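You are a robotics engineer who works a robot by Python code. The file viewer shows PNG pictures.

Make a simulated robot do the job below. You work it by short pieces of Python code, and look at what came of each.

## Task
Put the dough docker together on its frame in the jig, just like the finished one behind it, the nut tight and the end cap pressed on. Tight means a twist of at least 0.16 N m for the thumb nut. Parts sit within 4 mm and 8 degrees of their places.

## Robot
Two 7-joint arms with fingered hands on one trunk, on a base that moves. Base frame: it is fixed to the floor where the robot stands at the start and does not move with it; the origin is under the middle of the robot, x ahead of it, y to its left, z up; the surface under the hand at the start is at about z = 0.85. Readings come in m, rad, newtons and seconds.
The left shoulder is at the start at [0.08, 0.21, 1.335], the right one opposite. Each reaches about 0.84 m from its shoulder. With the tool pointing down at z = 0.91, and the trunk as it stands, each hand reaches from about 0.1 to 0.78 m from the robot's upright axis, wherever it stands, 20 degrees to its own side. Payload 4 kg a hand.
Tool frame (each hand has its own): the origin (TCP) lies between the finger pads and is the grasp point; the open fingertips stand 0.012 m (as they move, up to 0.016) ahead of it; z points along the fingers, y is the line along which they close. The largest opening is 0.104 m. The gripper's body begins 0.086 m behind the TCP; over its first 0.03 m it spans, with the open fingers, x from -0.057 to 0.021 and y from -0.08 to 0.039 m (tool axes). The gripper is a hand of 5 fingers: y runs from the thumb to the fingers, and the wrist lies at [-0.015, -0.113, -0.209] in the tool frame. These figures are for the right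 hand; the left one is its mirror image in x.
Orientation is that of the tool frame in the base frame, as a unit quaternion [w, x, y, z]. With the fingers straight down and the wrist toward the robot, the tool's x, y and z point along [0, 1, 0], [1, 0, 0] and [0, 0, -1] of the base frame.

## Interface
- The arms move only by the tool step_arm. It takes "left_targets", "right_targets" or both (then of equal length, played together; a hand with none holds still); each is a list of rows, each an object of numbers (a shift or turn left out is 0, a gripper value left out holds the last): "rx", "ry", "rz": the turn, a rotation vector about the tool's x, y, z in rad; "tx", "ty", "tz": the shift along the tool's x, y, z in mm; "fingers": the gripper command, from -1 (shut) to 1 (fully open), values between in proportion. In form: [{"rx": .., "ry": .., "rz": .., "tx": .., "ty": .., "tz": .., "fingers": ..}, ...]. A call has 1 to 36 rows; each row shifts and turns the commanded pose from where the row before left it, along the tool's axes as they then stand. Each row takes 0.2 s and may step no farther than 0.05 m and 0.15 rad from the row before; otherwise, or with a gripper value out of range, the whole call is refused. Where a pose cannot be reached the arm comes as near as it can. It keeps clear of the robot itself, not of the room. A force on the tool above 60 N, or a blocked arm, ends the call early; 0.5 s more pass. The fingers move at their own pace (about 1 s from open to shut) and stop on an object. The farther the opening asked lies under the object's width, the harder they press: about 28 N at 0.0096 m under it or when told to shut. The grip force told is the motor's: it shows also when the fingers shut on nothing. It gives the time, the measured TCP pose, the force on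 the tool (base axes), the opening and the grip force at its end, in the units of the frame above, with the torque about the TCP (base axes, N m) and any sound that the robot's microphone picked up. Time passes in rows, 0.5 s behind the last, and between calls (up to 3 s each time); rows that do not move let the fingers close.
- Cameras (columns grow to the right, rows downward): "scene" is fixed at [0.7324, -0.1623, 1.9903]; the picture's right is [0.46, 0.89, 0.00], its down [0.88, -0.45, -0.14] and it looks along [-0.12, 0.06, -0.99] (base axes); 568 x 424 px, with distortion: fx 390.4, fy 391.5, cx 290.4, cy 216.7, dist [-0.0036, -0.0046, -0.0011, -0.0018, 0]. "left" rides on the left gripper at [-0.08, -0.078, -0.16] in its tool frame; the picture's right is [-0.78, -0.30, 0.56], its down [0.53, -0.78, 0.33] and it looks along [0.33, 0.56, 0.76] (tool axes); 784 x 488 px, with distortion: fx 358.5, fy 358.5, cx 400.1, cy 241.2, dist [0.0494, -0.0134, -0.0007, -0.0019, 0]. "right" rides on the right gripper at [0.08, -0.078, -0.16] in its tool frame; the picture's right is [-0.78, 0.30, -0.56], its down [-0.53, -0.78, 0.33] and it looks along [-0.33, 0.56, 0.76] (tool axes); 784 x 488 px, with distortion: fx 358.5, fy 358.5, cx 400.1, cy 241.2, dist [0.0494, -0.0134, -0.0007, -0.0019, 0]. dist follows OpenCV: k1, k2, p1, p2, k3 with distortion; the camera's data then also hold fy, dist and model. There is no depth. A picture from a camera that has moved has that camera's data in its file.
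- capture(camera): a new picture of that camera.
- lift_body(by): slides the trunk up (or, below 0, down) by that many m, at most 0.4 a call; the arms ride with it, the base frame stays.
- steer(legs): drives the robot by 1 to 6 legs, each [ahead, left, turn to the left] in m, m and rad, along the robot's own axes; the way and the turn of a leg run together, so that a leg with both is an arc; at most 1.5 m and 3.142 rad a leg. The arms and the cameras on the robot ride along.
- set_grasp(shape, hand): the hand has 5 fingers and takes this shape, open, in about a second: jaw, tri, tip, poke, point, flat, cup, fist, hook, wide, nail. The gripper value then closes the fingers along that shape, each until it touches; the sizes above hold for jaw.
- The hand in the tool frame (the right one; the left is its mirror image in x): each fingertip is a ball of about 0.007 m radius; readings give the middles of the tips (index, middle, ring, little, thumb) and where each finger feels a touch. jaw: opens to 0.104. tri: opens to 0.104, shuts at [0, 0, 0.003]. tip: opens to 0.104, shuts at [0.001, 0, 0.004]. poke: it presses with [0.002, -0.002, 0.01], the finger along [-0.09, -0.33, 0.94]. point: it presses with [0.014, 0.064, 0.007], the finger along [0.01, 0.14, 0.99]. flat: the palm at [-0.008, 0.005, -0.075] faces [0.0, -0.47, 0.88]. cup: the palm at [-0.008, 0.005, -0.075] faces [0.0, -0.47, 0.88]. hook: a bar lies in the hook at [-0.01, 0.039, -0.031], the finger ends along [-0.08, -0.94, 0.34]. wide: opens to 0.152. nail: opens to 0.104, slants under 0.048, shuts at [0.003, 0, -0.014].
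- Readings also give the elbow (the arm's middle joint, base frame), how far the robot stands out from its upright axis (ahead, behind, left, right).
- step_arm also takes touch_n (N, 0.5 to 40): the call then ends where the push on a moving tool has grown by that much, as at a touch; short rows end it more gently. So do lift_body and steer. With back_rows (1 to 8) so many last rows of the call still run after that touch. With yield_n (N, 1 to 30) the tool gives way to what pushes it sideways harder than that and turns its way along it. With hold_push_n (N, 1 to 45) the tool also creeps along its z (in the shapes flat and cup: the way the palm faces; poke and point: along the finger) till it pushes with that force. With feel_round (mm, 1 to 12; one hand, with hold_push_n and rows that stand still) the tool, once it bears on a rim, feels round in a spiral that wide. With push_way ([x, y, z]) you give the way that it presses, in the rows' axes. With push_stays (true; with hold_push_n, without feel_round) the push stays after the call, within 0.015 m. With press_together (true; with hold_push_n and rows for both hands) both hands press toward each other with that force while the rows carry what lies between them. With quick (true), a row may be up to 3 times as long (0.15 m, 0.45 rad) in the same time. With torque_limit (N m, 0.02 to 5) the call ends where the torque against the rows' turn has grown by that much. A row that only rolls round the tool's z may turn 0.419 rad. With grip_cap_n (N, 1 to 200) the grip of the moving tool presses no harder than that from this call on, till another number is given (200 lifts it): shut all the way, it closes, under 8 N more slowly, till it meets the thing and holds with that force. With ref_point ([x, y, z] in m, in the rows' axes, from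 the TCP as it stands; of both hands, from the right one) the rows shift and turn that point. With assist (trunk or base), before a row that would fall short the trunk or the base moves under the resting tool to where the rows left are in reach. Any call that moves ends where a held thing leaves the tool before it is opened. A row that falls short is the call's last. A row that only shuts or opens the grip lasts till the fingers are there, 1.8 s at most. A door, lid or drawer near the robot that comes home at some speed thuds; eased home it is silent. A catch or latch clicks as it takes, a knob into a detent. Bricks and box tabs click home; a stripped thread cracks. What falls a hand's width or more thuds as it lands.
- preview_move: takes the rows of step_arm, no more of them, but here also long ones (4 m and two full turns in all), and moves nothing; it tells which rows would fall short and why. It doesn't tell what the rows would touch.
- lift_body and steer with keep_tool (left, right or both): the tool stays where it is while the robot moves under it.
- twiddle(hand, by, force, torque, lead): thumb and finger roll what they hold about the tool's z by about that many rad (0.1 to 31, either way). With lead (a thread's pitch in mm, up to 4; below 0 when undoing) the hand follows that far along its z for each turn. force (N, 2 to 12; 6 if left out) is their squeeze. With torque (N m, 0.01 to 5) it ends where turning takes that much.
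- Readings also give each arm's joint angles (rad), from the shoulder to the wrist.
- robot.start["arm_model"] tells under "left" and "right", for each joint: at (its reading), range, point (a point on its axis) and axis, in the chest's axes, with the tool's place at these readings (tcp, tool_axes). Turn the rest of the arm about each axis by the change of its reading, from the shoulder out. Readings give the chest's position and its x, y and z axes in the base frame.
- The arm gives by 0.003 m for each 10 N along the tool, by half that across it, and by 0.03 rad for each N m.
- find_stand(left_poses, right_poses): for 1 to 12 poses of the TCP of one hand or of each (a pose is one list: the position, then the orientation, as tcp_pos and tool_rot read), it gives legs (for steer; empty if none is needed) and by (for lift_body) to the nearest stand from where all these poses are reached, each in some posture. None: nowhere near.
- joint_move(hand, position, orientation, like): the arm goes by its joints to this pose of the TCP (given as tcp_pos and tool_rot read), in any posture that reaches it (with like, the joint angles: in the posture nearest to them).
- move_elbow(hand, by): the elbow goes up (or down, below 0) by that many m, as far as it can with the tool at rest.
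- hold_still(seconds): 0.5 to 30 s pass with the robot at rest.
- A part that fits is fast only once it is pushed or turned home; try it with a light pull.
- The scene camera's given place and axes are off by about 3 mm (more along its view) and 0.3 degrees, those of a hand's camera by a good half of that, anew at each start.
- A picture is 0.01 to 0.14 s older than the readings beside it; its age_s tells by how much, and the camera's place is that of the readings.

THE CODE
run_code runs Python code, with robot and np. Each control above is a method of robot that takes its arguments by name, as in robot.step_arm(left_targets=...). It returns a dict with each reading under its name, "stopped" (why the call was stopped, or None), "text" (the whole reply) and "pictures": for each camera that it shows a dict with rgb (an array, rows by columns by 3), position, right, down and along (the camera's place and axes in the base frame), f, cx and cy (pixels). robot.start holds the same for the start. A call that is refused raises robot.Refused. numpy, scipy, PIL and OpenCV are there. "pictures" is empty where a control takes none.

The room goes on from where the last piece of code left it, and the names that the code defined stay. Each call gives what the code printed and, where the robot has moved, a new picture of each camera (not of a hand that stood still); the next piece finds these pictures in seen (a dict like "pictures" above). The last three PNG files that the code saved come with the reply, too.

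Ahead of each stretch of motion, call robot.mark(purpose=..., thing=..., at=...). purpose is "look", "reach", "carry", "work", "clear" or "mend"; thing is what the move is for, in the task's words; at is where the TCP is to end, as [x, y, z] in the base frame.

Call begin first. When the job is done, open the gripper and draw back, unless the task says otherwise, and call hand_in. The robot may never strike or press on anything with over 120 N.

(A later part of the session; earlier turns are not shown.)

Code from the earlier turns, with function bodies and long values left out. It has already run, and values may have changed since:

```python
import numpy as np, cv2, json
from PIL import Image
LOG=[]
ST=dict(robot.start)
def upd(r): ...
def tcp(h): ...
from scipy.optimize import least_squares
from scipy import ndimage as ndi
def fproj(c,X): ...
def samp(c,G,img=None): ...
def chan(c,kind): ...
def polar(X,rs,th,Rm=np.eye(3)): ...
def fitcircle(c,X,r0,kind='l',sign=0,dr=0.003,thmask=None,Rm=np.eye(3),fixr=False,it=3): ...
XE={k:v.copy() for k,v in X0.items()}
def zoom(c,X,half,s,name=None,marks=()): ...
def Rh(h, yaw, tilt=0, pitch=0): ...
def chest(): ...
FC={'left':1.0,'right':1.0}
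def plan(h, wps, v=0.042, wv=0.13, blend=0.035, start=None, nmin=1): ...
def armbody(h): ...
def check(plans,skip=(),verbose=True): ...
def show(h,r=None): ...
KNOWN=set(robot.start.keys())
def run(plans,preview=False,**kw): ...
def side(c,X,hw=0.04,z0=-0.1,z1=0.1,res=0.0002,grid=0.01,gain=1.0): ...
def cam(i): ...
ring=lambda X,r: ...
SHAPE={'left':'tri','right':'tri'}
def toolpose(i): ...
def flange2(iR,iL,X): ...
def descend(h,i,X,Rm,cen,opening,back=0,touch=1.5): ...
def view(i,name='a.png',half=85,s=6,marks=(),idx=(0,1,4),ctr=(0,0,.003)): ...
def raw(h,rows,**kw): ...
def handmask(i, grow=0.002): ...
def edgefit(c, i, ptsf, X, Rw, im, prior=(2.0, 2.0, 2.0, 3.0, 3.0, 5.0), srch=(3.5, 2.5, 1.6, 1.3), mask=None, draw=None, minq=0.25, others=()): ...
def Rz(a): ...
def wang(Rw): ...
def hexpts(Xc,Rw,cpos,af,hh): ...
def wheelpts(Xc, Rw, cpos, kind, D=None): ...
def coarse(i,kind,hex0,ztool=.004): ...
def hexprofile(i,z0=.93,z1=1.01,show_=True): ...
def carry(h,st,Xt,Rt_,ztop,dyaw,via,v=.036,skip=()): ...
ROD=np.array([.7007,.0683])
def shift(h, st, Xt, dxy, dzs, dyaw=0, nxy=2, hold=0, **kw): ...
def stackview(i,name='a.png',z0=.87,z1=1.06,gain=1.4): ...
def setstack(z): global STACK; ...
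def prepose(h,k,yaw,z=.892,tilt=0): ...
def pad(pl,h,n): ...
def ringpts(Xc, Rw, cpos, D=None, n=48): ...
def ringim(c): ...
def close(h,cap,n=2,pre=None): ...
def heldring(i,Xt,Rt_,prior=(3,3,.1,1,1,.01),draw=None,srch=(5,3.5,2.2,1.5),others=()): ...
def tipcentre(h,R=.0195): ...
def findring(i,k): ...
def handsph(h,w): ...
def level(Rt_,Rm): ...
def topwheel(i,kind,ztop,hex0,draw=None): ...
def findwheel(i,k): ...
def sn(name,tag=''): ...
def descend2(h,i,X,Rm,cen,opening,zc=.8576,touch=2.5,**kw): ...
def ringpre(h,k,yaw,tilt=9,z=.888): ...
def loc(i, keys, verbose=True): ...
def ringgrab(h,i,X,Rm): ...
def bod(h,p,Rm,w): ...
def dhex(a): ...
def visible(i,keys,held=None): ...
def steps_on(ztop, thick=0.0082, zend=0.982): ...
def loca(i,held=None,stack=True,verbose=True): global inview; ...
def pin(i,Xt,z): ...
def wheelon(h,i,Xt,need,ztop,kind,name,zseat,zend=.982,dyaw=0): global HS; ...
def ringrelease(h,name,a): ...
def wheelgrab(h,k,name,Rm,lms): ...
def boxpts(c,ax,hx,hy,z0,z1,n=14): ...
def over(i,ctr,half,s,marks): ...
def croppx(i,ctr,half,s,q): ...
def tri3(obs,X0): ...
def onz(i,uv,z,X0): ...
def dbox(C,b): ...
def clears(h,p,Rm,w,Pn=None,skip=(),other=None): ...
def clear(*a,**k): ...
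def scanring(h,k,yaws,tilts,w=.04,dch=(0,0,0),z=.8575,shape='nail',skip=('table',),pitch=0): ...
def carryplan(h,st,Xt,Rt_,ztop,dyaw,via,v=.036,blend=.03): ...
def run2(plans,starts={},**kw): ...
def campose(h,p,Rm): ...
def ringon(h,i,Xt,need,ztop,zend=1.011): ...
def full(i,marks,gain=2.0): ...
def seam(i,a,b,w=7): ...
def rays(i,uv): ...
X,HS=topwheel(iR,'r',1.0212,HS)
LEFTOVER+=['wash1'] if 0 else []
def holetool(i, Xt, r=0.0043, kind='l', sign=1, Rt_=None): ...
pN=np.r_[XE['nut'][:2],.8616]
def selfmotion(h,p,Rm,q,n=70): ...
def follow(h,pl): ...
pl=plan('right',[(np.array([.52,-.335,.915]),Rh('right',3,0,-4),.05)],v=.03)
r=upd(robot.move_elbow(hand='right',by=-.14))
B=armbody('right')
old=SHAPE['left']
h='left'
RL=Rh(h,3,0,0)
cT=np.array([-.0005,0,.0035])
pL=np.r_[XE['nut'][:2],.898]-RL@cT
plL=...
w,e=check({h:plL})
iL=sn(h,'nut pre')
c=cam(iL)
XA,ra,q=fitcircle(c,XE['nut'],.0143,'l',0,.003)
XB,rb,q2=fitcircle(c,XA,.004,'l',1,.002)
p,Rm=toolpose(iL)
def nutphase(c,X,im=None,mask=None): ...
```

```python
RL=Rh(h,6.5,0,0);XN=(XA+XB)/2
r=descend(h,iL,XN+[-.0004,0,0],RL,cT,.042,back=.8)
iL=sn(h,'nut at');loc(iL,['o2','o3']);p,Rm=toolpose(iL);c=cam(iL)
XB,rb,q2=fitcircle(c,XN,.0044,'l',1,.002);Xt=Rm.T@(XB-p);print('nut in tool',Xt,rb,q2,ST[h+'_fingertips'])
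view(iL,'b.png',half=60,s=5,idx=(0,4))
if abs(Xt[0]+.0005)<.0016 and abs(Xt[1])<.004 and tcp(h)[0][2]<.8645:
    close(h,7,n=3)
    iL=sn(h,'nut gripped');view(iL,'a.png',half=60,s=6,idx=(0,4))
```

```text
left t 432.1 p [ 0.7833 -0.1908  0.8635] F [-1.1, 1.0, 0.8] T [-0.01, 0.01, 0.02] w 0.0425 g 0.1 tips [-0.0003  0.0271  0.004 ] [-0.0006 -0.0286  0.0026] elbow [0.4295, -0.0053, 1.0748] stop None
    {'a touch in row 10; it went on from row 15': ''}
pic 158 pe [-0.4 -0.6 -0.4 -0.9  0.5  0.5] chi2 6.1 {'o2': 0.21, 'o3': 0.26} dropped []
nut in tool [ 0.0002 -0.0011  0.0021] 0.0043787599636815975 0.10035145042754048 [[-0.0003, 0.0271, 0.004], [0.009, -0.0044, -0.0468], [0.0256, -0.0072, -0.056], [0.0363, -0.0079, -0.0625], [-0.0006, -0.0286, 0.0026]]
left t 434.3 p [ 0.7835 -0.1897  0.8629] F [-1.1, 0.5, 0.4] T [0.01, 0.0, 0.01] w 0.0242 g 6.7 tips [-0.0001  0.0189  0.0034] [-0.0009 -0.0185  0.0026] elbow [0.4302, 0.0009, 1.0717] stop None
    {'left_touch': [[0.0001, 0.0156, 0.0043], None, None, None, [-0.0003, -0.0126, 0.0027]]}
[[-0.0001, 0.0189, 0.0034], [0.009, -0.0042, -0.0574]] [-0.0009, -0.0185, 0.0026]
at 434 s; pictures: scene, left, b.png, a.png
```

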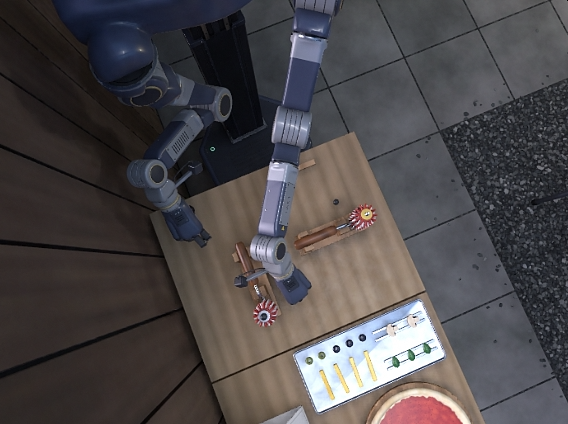

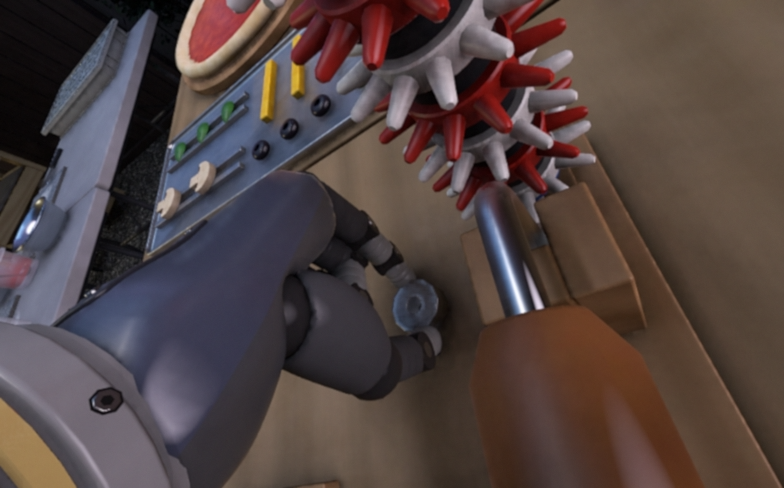

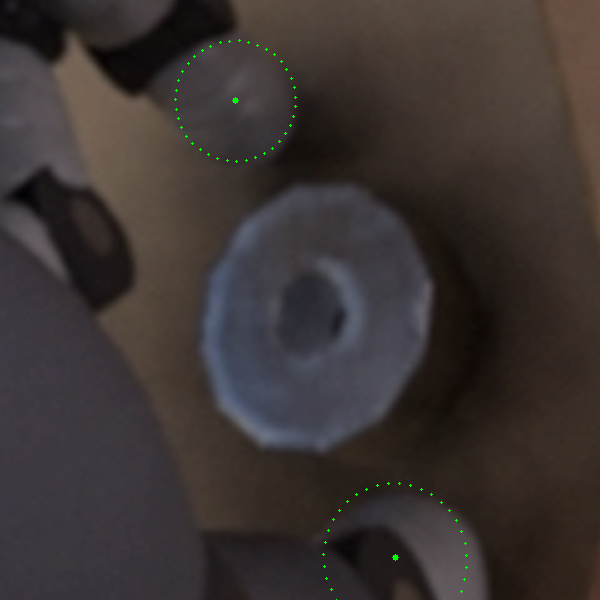

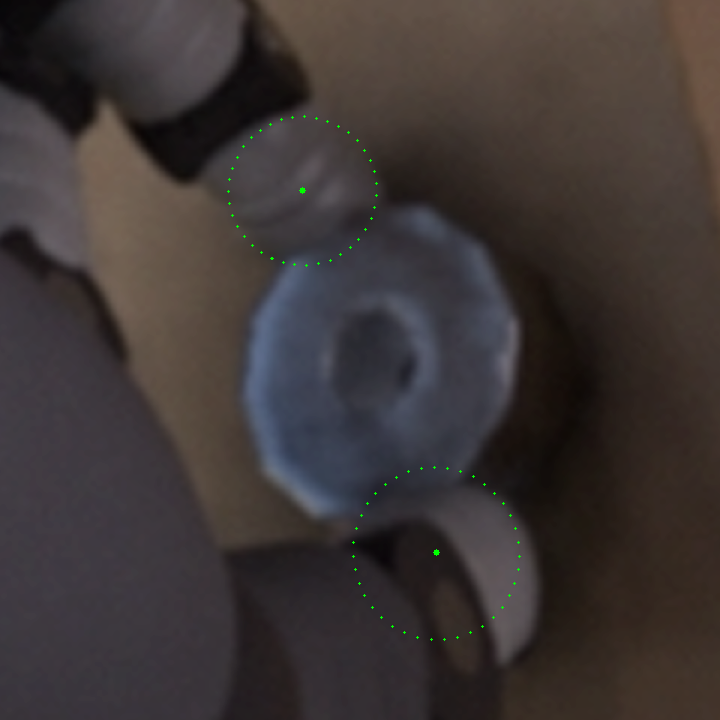

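```python
loc(iL,['o2','o3']);p,Rm=toolpose(iL);c=cam(iL)
XA,ra,q=fitcircle(c,XN+[.001,0,0],.0142,'b',-1,.003);XB,rb,q2=fitcircle(c,XA,.0044,'l',1,.0015);print(XA,ra,q,XB,rb,q2)
Xt=Rm.T@((XA+XB)/2-p);Rt_=Rm.T;print(Xt)
zoom(c,XA,40,8,'b.png',marks=[ring(XA,ra),ring(XB,rb)])
LEFTOVER.remove('nut')
robot.mark(purpose='carry',thing='thumb nut',at=[.70,.068,1.073])
carry(h,(p,Rm),Xt,np.diag([1,-1,-1.]),1.072,-6,[(p+[0,0,.06],0),(p+[-.003,.006,.16],0),(np.array([.745,-.08,1.08]),.6)],v=.032)
iL=sn(h,'nut over rod');loca(iL,(Xt,.018));p,Rm=toolpose(iL);c=cam(iL)
XA,ra,q=fitcircle(c,p+Rm@Xt,.0142,'b',-1,.003);XB,rb,q2=fitcircle(c,XA,.0044,'l',0,.0015);print(XA,ra,q,XB,rb,q2,Rm[:,2])
zoom(c,XA,50,8,'a.png',marks=[ring(XA,ra),ring(XB,rb),ring(XA-[0,0,.0112],ra)]);
```

```text
pic 159 pe [-0.1 -0.7 -0.3 -1.1  0.   0.1] chi2 4.2 {'o2': 0.16, 'o3': 0.22} dropped []
[ 0.7832 -0.1919  0.8612] 0.014092394351856502 0.15622373665222078 [ 0.783  -0.1918  0.8612] 0.004486118600657096 0.12772245722893977
[-0.0002  0.0006  0.0028]
clearance {'left': (0.018, 'rod', 'tip', 15)} ik 0.0002 rows 16
left t 438.6 p [0.7006 0.0701 1.0744] F [0.1, -0.3, -0.8] T [-0.01, 0.0, -0.01] w 0.0242 g 7.2 tips [-0.0001  0.0189  0.0034] [-0.0009 -0.0185  0.0026] elbow [0.4294, 0.0709, 1.0254] stop None
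    {'left_touch': [[0.0008, 0.0149, 0.004], None, None, None, [-0.0003, -0.0127, 0.003]]}
stack wheel [-1.7 -1.9 -0. ] 47.5 [54] 0.31
pic 160 pe [-0.9 -0.1  0.1 -1.1  1.  -1.1] chi2 4.7 {'cap': 0.11, 'o1': 0.01, 'o2': 0.02, 'o3': 0.06} dropped ['top']
[0.7003 0.0689 1.0718] 0.01401283153312672 0.13362188923031593 [0.7003 0.0691 1.0718] 0.0043221823363416186 0.08166001770692277 [ 0.0059 -0.0025 -1.    ]
at 439 s; pictures: scene, left, b.png, a.png
```

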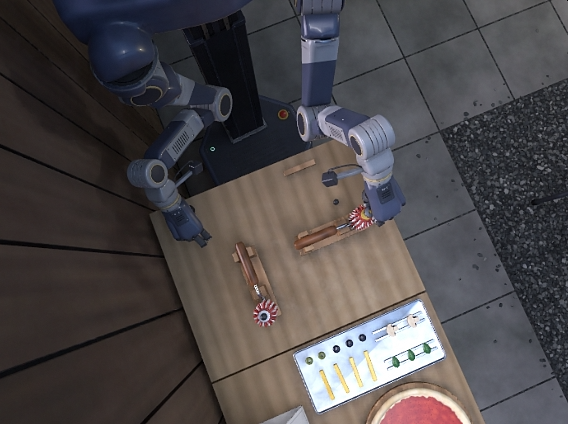

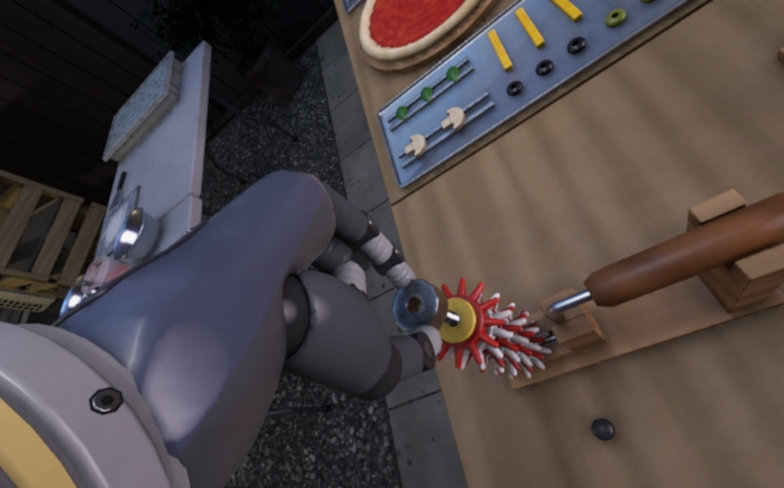

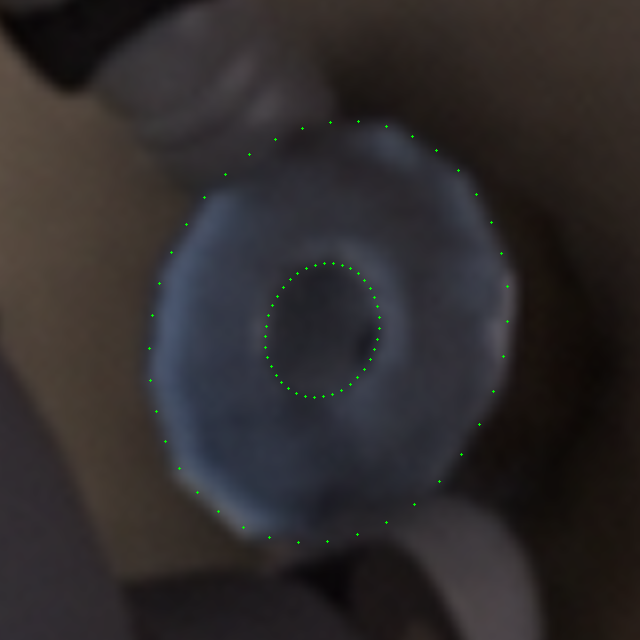

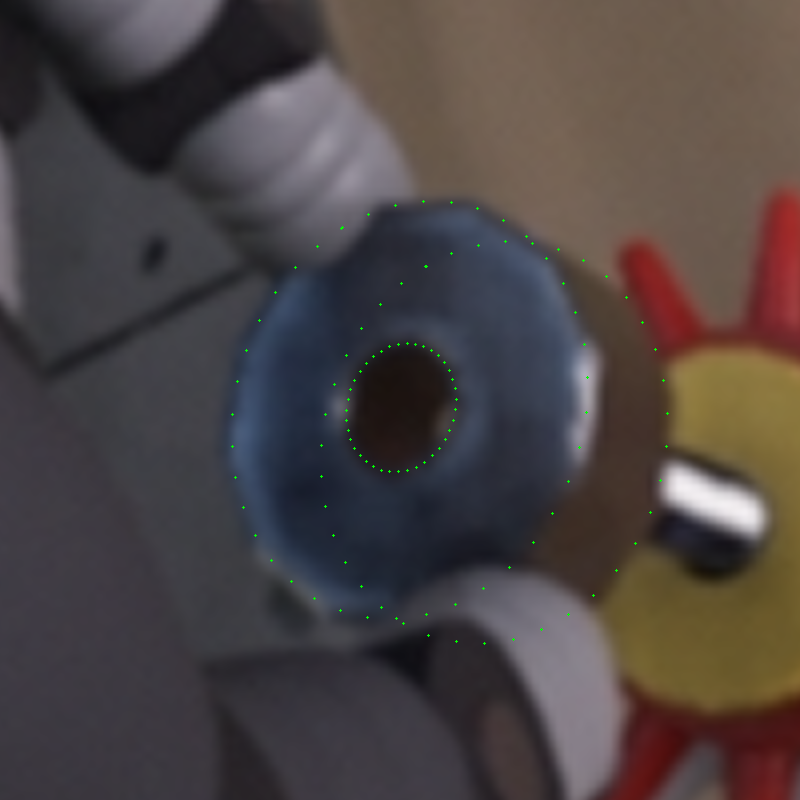

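```python
Xc=(XA+XB)/2;Xt=Rm.T@(Xc-p)
msk=lambda th:(np.cos(th-np.radians(-120))>-.3)
for z in(1.0245,1.026):print(z,fitcircle(c,np.r_[ROD,z],.014,'y',-1,.003,thmask=lambda th:(np.sin(th)<.5)))
topwheel(iL,'r',1.0212,HS)
need=np.array(ROD)-Xc[:2];print(need*1e3)
r=shift(h,(p,Rm),Xt,need*.9,[2,3,2,1,1,1,1,1,1,1,1,1.5,1.5,2,2,2,2,2,2,2,2,2],0,nxy=2,touch_n=3)
iL=sn(h,'nut on rod');loca(iL,(Xt,.018),stack=False);p,Rm=toolpose(iL);c=cam(iL)
XA,ra,q=fitcircle(c,p+Rm@Xt,.0142,'b',-1,.003);print(XA,ra,q,Rm.T@(XA-p))
zoom(c,XA,50,8,'a.png',marks=[ring(XA,ra)]);
```

```text
1.0245 (array([0.6999, 0.0682, 1.0245]), np.float64(0.014361156341052781), np.float64(0.09459787087332244))
1.026 (array([0.6993, 0.0676, 1.026 ]), np.float64(0.01425244676732111), np.float64(0.08755801278447306))
top wheel [0.7008 0.0684 1.0183] (np.float64(47.83380141573901), array([ 0.2, -0. ])) [54] 0.15
[ 0.4073 -0.7062]
left t 440.9 p [0.6999 0.0677 1.0645] F [-0.6, 0.1, 0.7] T [-0.01, -0.04, 0.02] w 0.0228 g 6.6 tips [-0.0001  0.0189  0.0034] [-0.0009 -0.0185  0.0026] elbow [0.4235, 0.0715, 1.0187] stop stopped in row 9 (left hand): the force on the tool changed by as much as was asked; the commanded pose now lies on the row's line, as far along as the tool got
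    {'left_touch': [[-0.0012, 0.015, 0.004], None, None, None, [0.0005, -0.0126, 0.0029]]}
pic 161 pe [-0.3 -0.5 -0.6 -1.6 -0.   0.6] chi2 4.1 {'cap': 0.05, 'o1': 0.07, 'o2': 0.06, 'o3': 0.09} dropped []
[0.7004 0.0662 1.0619] 0.01429892015642349 0.14755667885363977 [-0.0005  0.0003  0.0028]
at 441 s; pictures: scene, left, a.png
```

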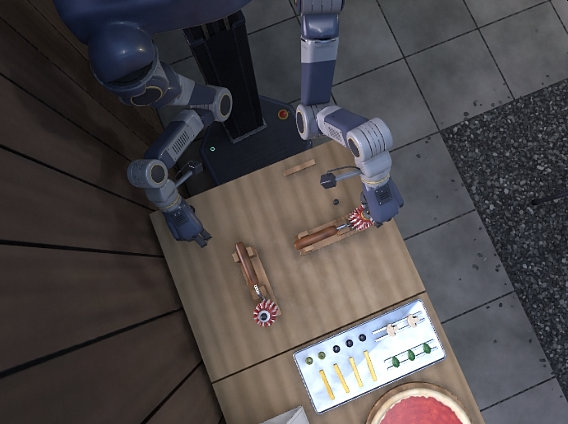

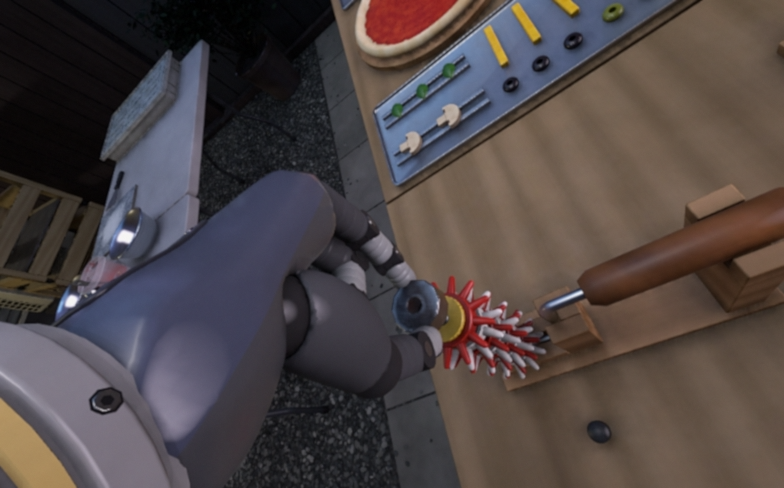

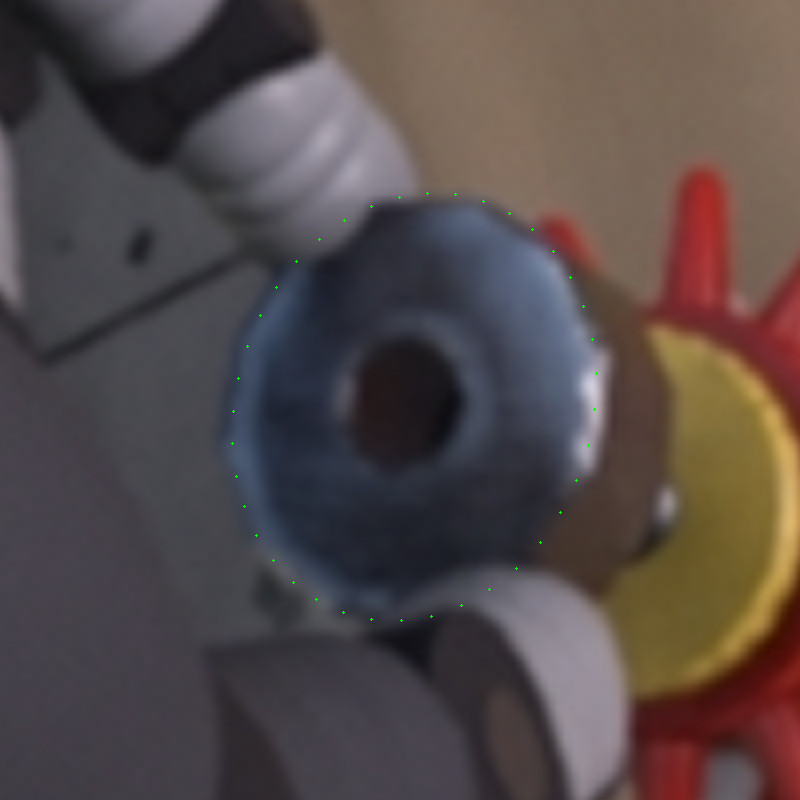

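```python
XB,rb,q2=fitcircle(c,XA,.0044,'l',0,.0015);Xc=(XA+XB)/2;print(Xc)
r=shift(h,(p,Rm),Rm.T@(Xc-p),[.0002,.0019],[-.3,0,.5,.8,1,1,1,1,1.5,1.5,2,2,2,2,2,2,2,2],0,nxy=2,touch_n=3)
iL=sn(h,'nut on rod 2');loca(iL,(Xt,.018),stack=False);p,Rm=toolpose(iL);c=cam(iL)
XA,ra,q=fitcircle(c,p+Rm@Xt,.0142,'b',-1,.003);print(XA,ra,q,Rm.T@(XA-p))
zoom(c,XA,50,8,'a.png',marks=[ring(XA,ra)]);
```

```text
[0.7004 0.0664 1.0619]
left t 442.7 p [0.7006 0.0691 1.0651] F [0.5, 1.6, 1.6] T [-0.02, -0.02, 0.01] w 0.0228 g 6.8 tips [-0.0001  0.0189  0.0034] [-0.0009 -0.0185  0.0026] elbow [0.4235, 0.0715, 1.0187] stop stopped in row 7 (left hand): the force on the tool changed by as much as was asked; the commanded pose now lies on the row's line, as far along as the tool got
    {'left_touch': [[0.0, 0.0149, 0.0038], None, None, None, [-0.0002, -0.013, 0.0022]]}
pic 162 pe [ 0.2 -0.6  0.4 -0.9  0.1  0.5] chi2 2.7 {'cap': 0.08, 'o1': 0.02, 'o2': 0.05, 'o3': 0.05} dropped []
[0.7013 0.0676 1.0624] 0.014185587538794439 0.11415579170294968 [-0.0005  0.0005  0.0028]
at 443 s; pictures: scene, a.png
```

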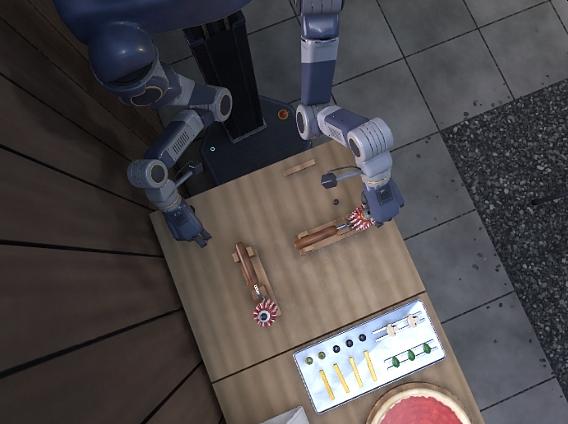

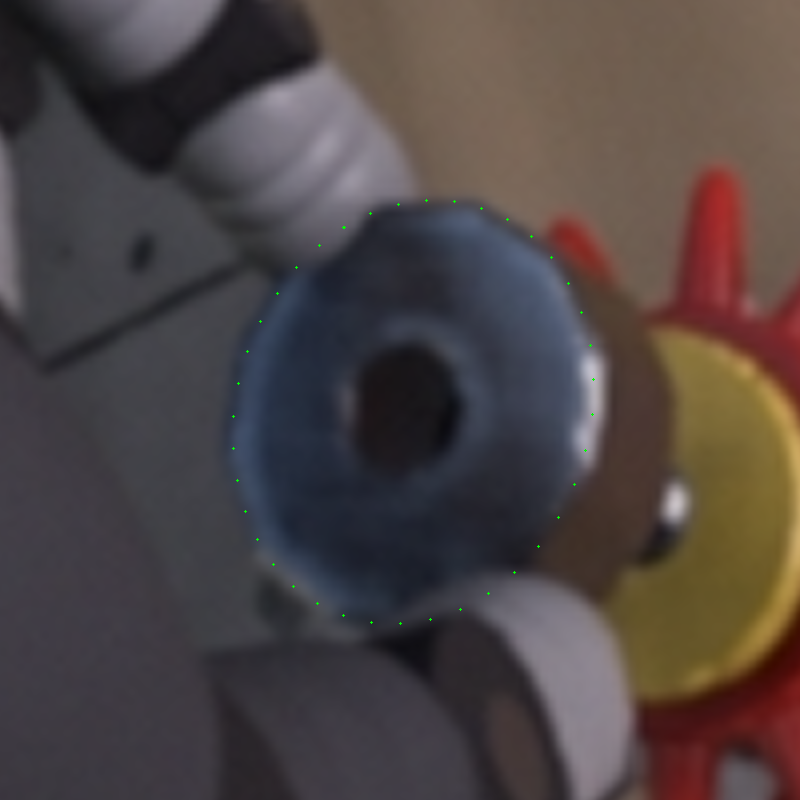

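```python
robot.mark(purpose='work',thing='thumb nut',at=[.7007,.069,1.04])
r=raw(h,[dict(tx=.3,ty=-.4),{},{},{},{},{}],hold_push_n=4);print(r['text'][-700:])
def nutlook(tag,draw=True):
    global iL
    iL=sn('left',tag);loca(iL,(Xt,.018),stack=False);p,Rm=toolpose(iL);c=cam(iL)
    XA,ra,q=fitcircle(c,p+Rm@Xt,.0142,'b',-1,.003);print('nut',XA,round(ra*1e3,2),round(q,2),'in tool',Rm.T@(XA-p),'tool',p,Rm[:,2])
    if draw:zoom(c,XA,50,8,'a.png',marks=[ring(XA,ra)])
    return XA
XA=nutlook('nut pressed')
```

```text
left t 444.1 p [0.6998 0.0694 1.064 ] F [-0.2, -1.5, 3.3] T [0.02, -0.02, 0.0] w 0.0228 g 6.9 tips [-0.0001  0.0189  0.0034] [-0.0009 -0.0185  0.0026] elbow [0.4233, 0.0739, 1.0202] stop None
    {'left_touch': [[-0.0004, 0.0155, 0.004], None, None, None, [0.0001, -0.0126, 0.0027]]}
0.18, 0.18, 0.03]
right_ft_torque: [0.0, 0.01, -0.01]
right_width: 0.0495
right_grip_force: 0.0
right_shape: tri
right_fingertips: [[0.0091, 0.032, 0.0041], [-0.0089, 0.0323, 0.0045], [-0.025, -0.0062, -0.0547], [-0.0351, -0.0095, -0.0621], [-0.0016, -0.0328, 0.0027]]
right_joint angles: [-1.539, 0.337, 2.271, 2.269, 0.272, -1.559, -0.812]
right_elbow: [0.2304, -0.1504, 0.9664]
left joints allow a turn about the tool's z of: [2.618, -2.443]
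trunk travel left (down, up): [-0.621, 0.219]
robot x, y, heading: [0.1594, -0.0519, -0.0]
stands out: [0.583, 0.27, 0.295, 0.355]
chest position: [0.1647, -0.0532, 1.2459]
chest axes: [[1.0, -0.001, -0.0017], [0.001, 1.0, 0.0004], [0.0017, -0.0004, 1.0]]
pic 163 pe [ 0.6 -0.1 -0.4 -0.2 -1.3  0.3] chi2 2.8 {'cap': 0.04, 'o1': 0.05, 'o2': 0.04, 'o3': 0.01} dropped []
nut [0.7003 0.068  1.0619] 14.28 0.14 in tool [-0.0004  0.0006  0.0028] tool [0.6997 0.0684 1.0646] [ 0.0066 -0.0024 -1.    ]
at 444 s; pictures: scene, a.png
```

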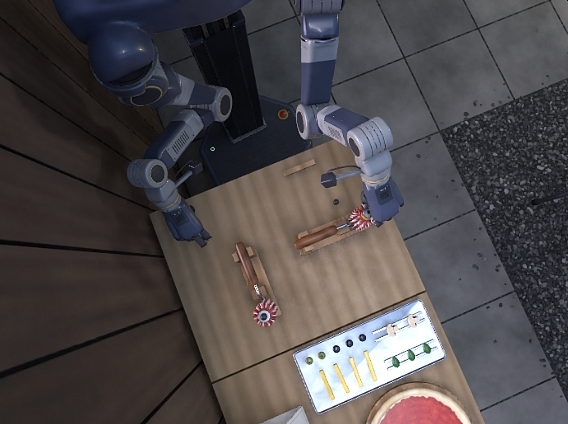

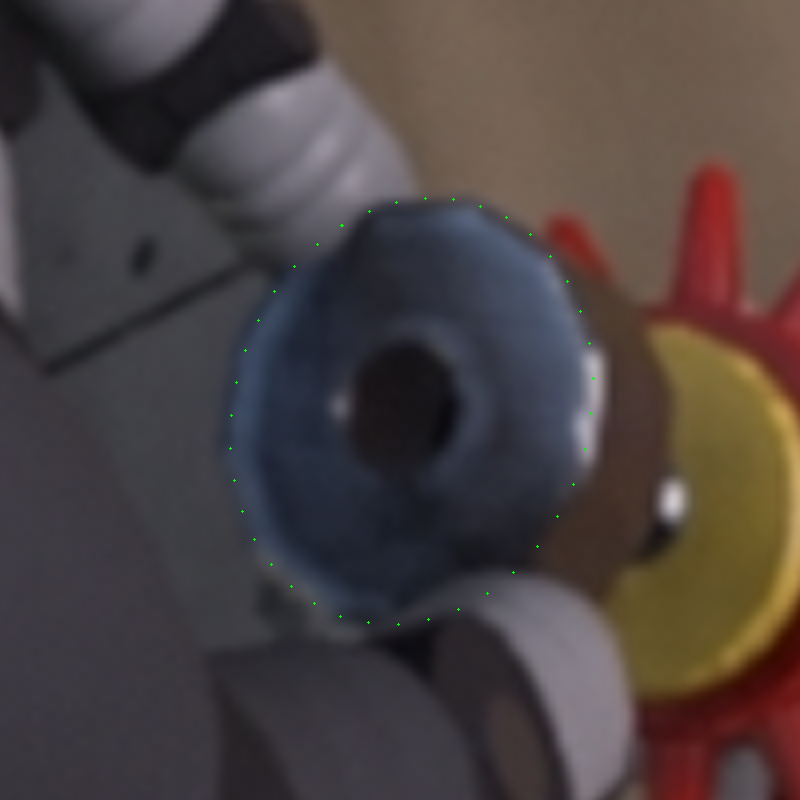

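```python
rows=[dict(rz=.08,tx=-.15)]+[dict(rz=.15)]*11+[dict(rz=.08),{},{}]
print(robot.preview_move(left_targets=rows)['text'][:200])
z0=XA[2];r=raw(h,rows,hold_push_n=3.5,torque_limit=.15)
XA=nutlook('nut started');print('sank',(z0-XA[2])*1e3)
```

```text
every row is in reach
left fingertips at the last pose, as now bent (base frame): [[0.696, 0.051, 1.058], [0.709, 0.071, 1.121], [0.725, 0.069, 1.128], [0.737, 0.066, 1.133], [0.704, 0.088, 1.059]]
left t 447.5 p [0.6998 0.0703 1.0491] F [1.1, 0.9, 0.1] T [-0.02, 0.01, 0.02] w 0.0239 g 7.3 tips [-0.0001  0.0189  0.0034] [-0.0009 -0.0185  0.0026] elbow [0.4931, 0.2216, 1.0911] stop None
    {'left_touch': [[-0.0002, 0.0154, 0.0046], None, None, None, [-0.0005, -0.013, 0.0027]]}
pic 164 pe [ 0.6 -0.8 -0.2 -1.2 -1.   0.6] chi2 4.4 {'cap': 0.08} dropped []
nut [0.6976 0.0684 1.0479] 14.39 0.1 in tool [0.0001 0.0008 0.0028] tool [0.6977 0.0692 1.0507] [ 0.0054 -0.0045 -1.    ]
sank 13.971555080539932
at 447 s; pictures: scene, left, a.png
```

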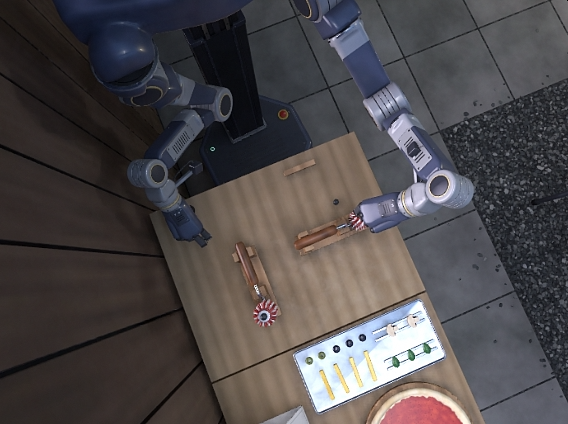

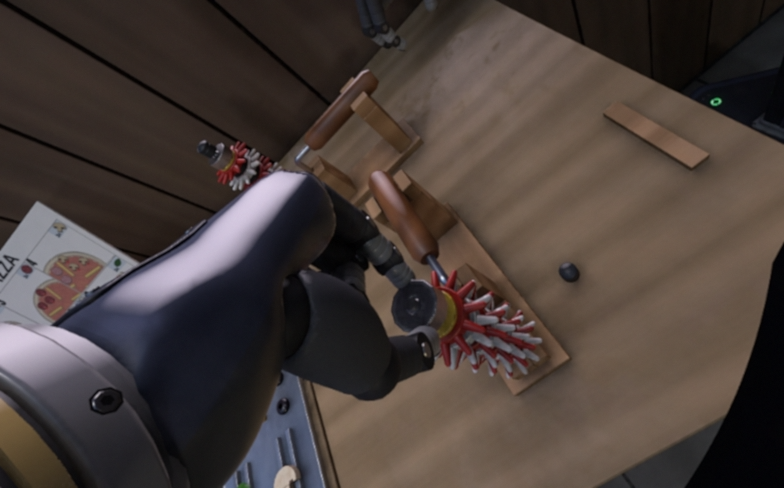

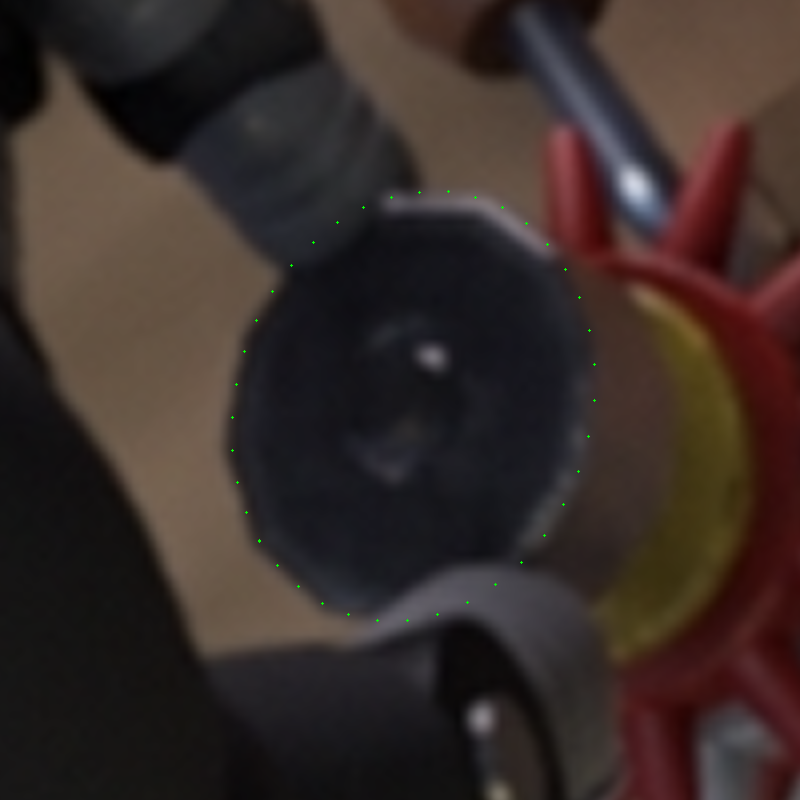

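```python
r=raw(h,[dict(tz=1.0)]*13,touch_n=3)
XA=nutlook('nut lower')
Image.fromarray(side(cam(iL),np.r_[ROD,1.03],.025,-.025,.028,.0001,.005,2.0)).save('b.png')
```

```text
left t 449.5 p [0.7016 0.0704 1.046 ] F [0.5, 0.1, 0.6] T [0.0, 0.01, 0.04] w 0.0239 g 6.9 tips [-0.0001  0.0189  0.0034] [ 0.0003 -0.0186  0.0026] elbow [0.4915, 0.2552, 1.1062] stop stopped in row 7 (left hand): the force on the tool changed by as much as was asked; the commanded pose now lies on the row's line, as far along as the tool got
    {'left_touch': [[-0.0005, 0.015, 0.0038], None, None, None, [0.0014, -0.0129, 0.0033]]}
pic 165 pe [ 0.5 -0.4 -0.2 -0.7 -1.   0.4] chi2 2.6 {'cap': 0.05} dropped []
nut [0.6989 0.0683 1.0432] 14.32 0.1 in tool [0.0006 0.0008 0.0028] tool [0.6985 0.0692 1.0459] [ 0.003  -0.0054 -1.    ]
at 449 s; pictures: scene, left, a.png, b.png
```

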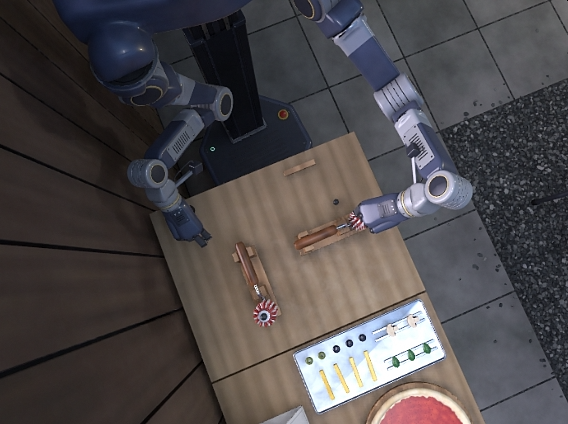

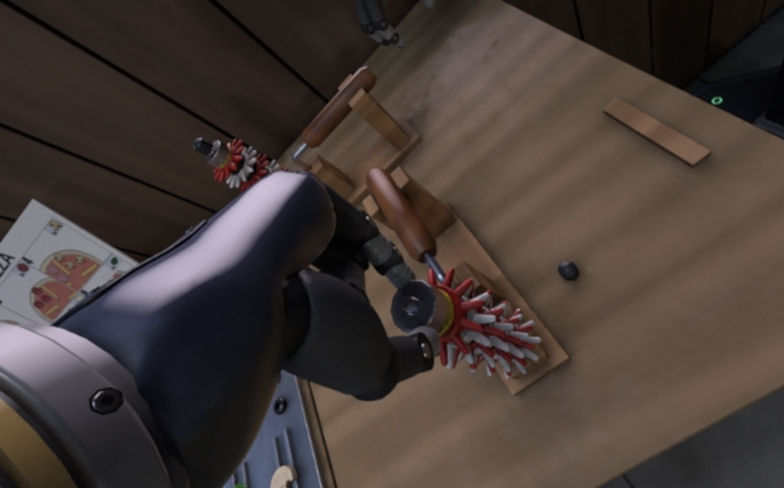

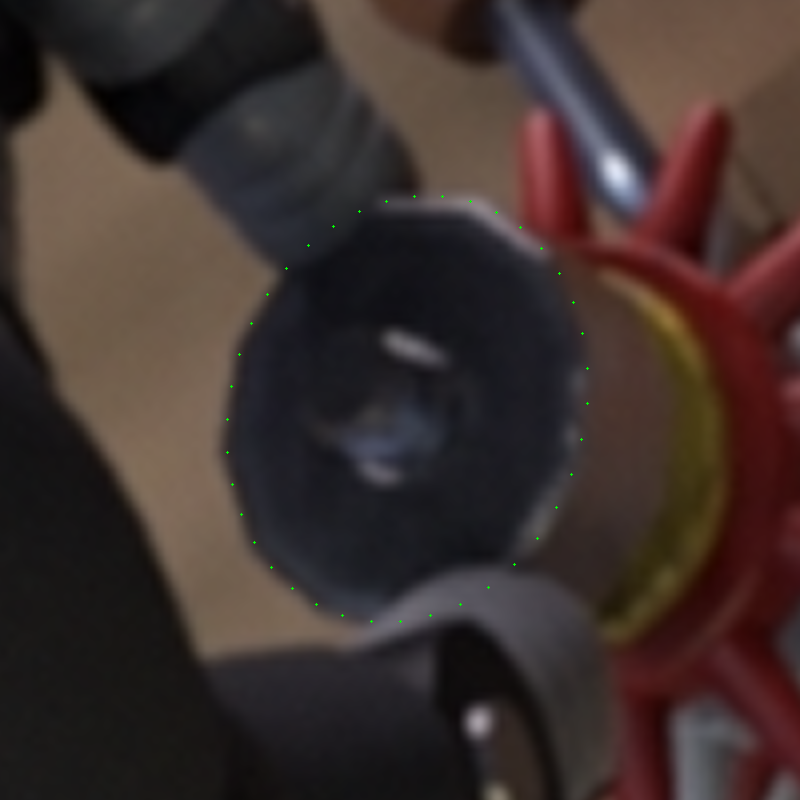

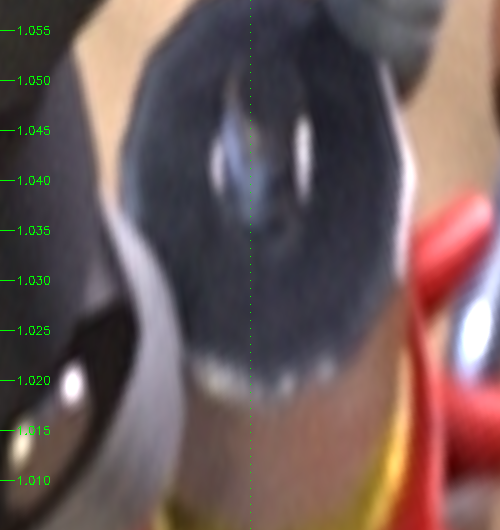

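```python
def tw(**k):
    r=upd(robot.twiddle(hand='left',**k));LOG.append(r);show('left')
    print({a:b for a,b in r.items() if a not in KNOWN and 'joints allow' not in a});return r
i0=iL;r=tw(by=6.3,force=6,torque=.22,lead=1.5)
print(r['text'][:200])
iL=sn('left','nut twiddled');view(iL,'a.png',half=50,s=8,idx=(0,4));p,Rm=toolpose(iL);print(p)
```

```text
left t 471.9 p [0.6992 0.0695 1.0434] F [-0.6, -0.2, -0.1] T [0.01, -0.01, 0.0] w 0.0333 g 0.1 tips [-0.0002  0.0233  0.0048] [ 0.0022 -0.0244  0.0027] elbow [0.4897, 0.2538, 1.0999] stop None
{'fingers rolled': 6.283, 'strokes': 11}
time: 471.9
left_tcp_pos: [0.6992, 0.0695, 1.0434]
left_tool_rot: [0.001, 0.994, -0.114, 0.003]
left_ft_force: [-0.6, -0.2, -0.1]
left_ft_torque: [0.01, -0.01, 0.0]
left_width: 0.0333
left_grip_force:
[0.6991 0.0707 1.0437]
at 472 s; pictures: scene, left, a.png
```

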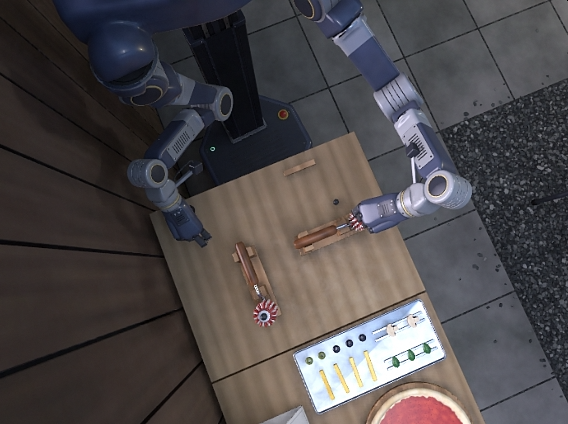

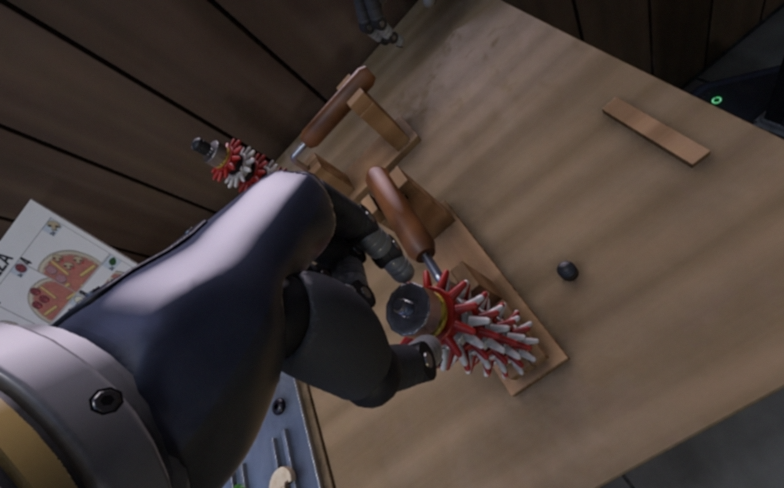

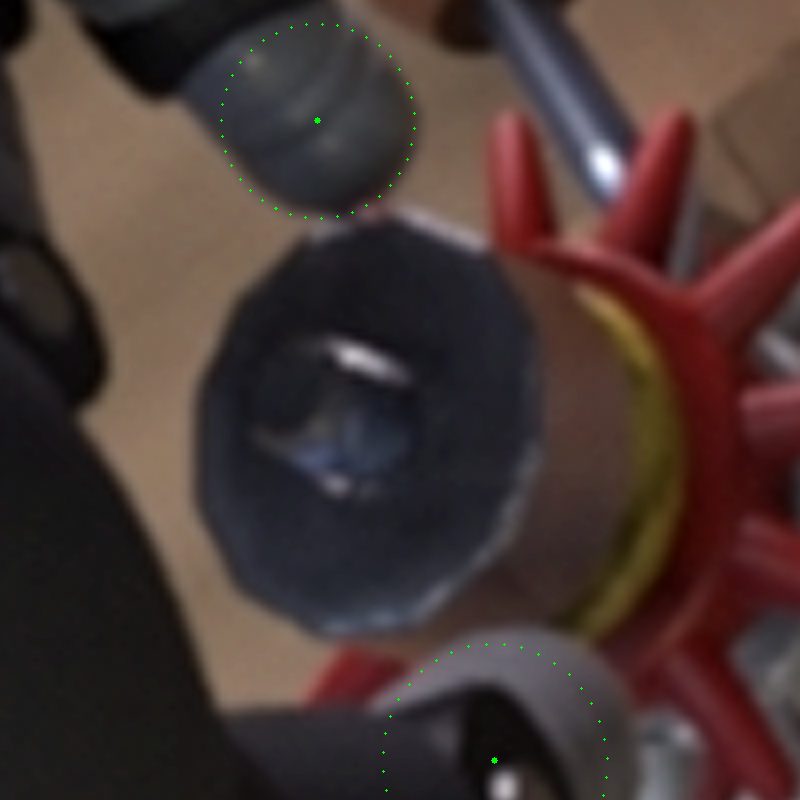

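```python
def nutz(i,z0,draw=None):
    # height of the nut's top face, with the top wheel as the mark for the rod's axis
    c=cam(i);m=handmask(i).copy()
    for z in np.arange(1.024,z0+.001,.002):
        uv=fproj(c,np.r_[ROD,z]);cv2.circle(m,(int(uv[0]),int(uv[1])),int(358*.0148/np.linalg.norm(np.r_[ROD,z]-c['position'])),1,-1)
    W,R_,info=edgefit(c,i,lambda X,R,cp:wheelpts(X,R,cp,'r'),np.r_[ROD,1.02],Rz(HS),chan(c,'r'),prior=(3,3,.05,.1,.1,8),mask=m,srch=(5,3.5,2,1.4))
    o=c['position'];d=W-o;W=o+d*(1.02-o[2])/d[2]
    XA,ra,q=fitcircle(c,np.r_[W[:2],z0],.0142,'b',-1,.003);uv=fproj(c,XA)
    f=least_squares(lambda z:fproj(c,np.r_[W[:2],z[0]])-uv,[z0])
    if draw is not None:draw.append(np.clip(zoom(c,XA,50,6,marks=[ring(XA,ra),ring(np.r_[W[:2],f.x[0]-.0112],.0142),ring(np.r_[W[:2],1.0255],.014),ring(W,.0165)])[0]*1.8,0,255).astype(np.uint8))
    print(i,'wheel',W.round(4),wang(R_)[0].round(1),info['n'],info['med'],'nut z',f.x[0].round(4),'res px',f.fun.round(1),round(ra*1e3,2),round(q,2));return f.x[0],W,XA
dr=[]
for i,z in((164,1.047),(165,1.043),(iL,1.041)):nutz(i,z,dr)
Image.fromarray(np.hstack(dr[1:])).save('a.png')
```

```text
164 wheel [0.6985 0.0684 1.02  ] 48.2 [39] 0.29 nut z 1.0472 res px [-0.4  1.2] 14.45 0.1
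165 wheel [0.6989 0.0687 1.02  ] 48.2 [39] 0.27 nut z 1.0437 res px [-0.1  0.4] 14.33 0.08
166 wheel [0.7027 0.0692 1.02  ] 47.1 [39] 0.22 nut z 1.0418 res px [ 0.1 -0.3] 14.28 0.11
at 472 s; pictures: a.png
```

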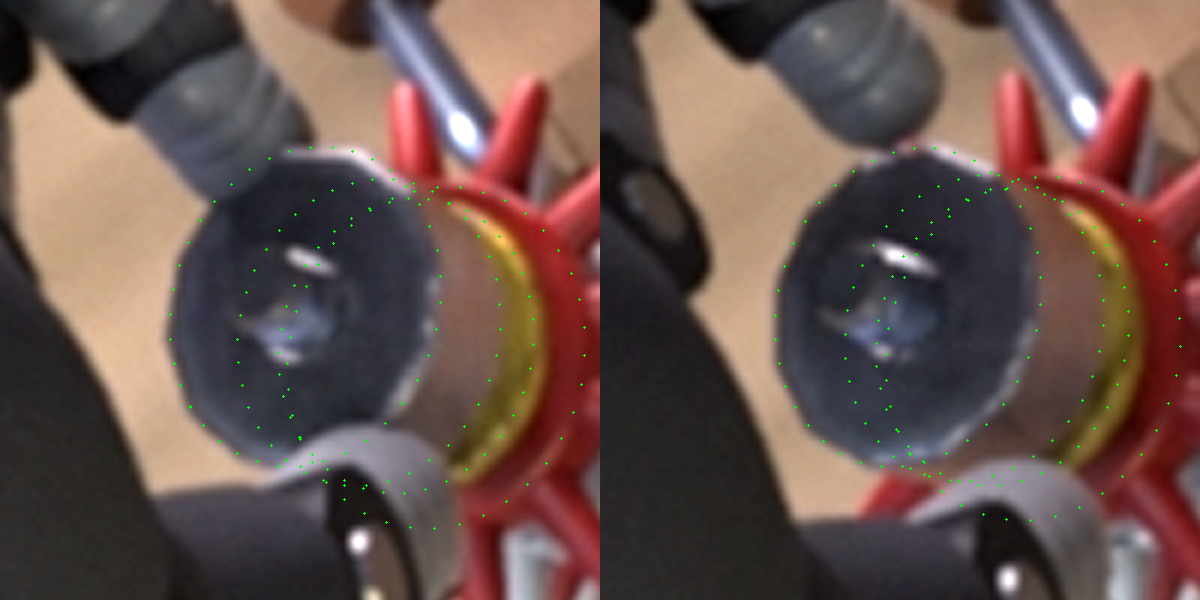

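```python
z,W,XA=nutz(iL,1.0418);p,Rm=toolpose(iL);Xn=Rm.T@(np.r_[W[:2],z]-p);print('nut in tool',Xn)
raw('left',[dict(tx=(Xn[0]-.0003)*1e3*.5,ty=Xn[1]*1e3*.3,tz=1.0),dict(tx=(Xn[0]-.0003)*1e3*.5,ty=Xn[1]*1e3*.3,tz=.8)])
r=tw(by=15,force=6,torque=.22,lead=1.75)
iL=sn('left','nut twiddled 2');dr=[];z,W,XA=nutz(iL,1.038,dr);p,Rm=toolpose(iL);print('nut in tool',Rm.T@(np.r_[W[:2],z]-p));Image.fromarray(dr[0]).save('a.png')
```

```text
166 wheel [0.7027 0.0692 1.02  ] 47.2 [38] 0.2 nut z 1.0418 res px [ 0.1 -0.3] 14.2 0.1
nut in tool [0.0038 0.0006 0.0019]
left t 472.6 p [0.7034 0.0686 1.0404] F [0.3, 0.3, -0.6] T [0.01, 0.0, -0.03] w 0.0335 g 0.1 tips [0.0003 0.0246 0.0041] [ 0.0002 -0.024   0.0029] elbow [0.489, 0.2591, 1.1115] stop None
left t 524.4 p [0.7025 0.0692 1.0375] F [-0.1, -0.1, 0.0] T [-0.01, 0.01, -0.02] w 0.035 g 0.0 tips [-0.0008  0.0231  0.0038] [ 0.0004 -0.0249  0.0028] elbow [0.4879, 0.2598, 1.1072] stop None
{'left_mean force': [-0.03, -0.06, -0.15], 'right_mean force': [0.14, -0.06, -0.19], 'fingers rolled': 14.992, 'strokes': 25}
167 wheel [0.7017 0.0695 1.02  ] 47.6 [38] 0.29 nut z 1.0386 res px [ 0.  -0.1] 14.22 0.11
nut in tool [-0.0004 -0.0009 -0.0018]
at 524 s; pictures: scene, left, a.png
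```

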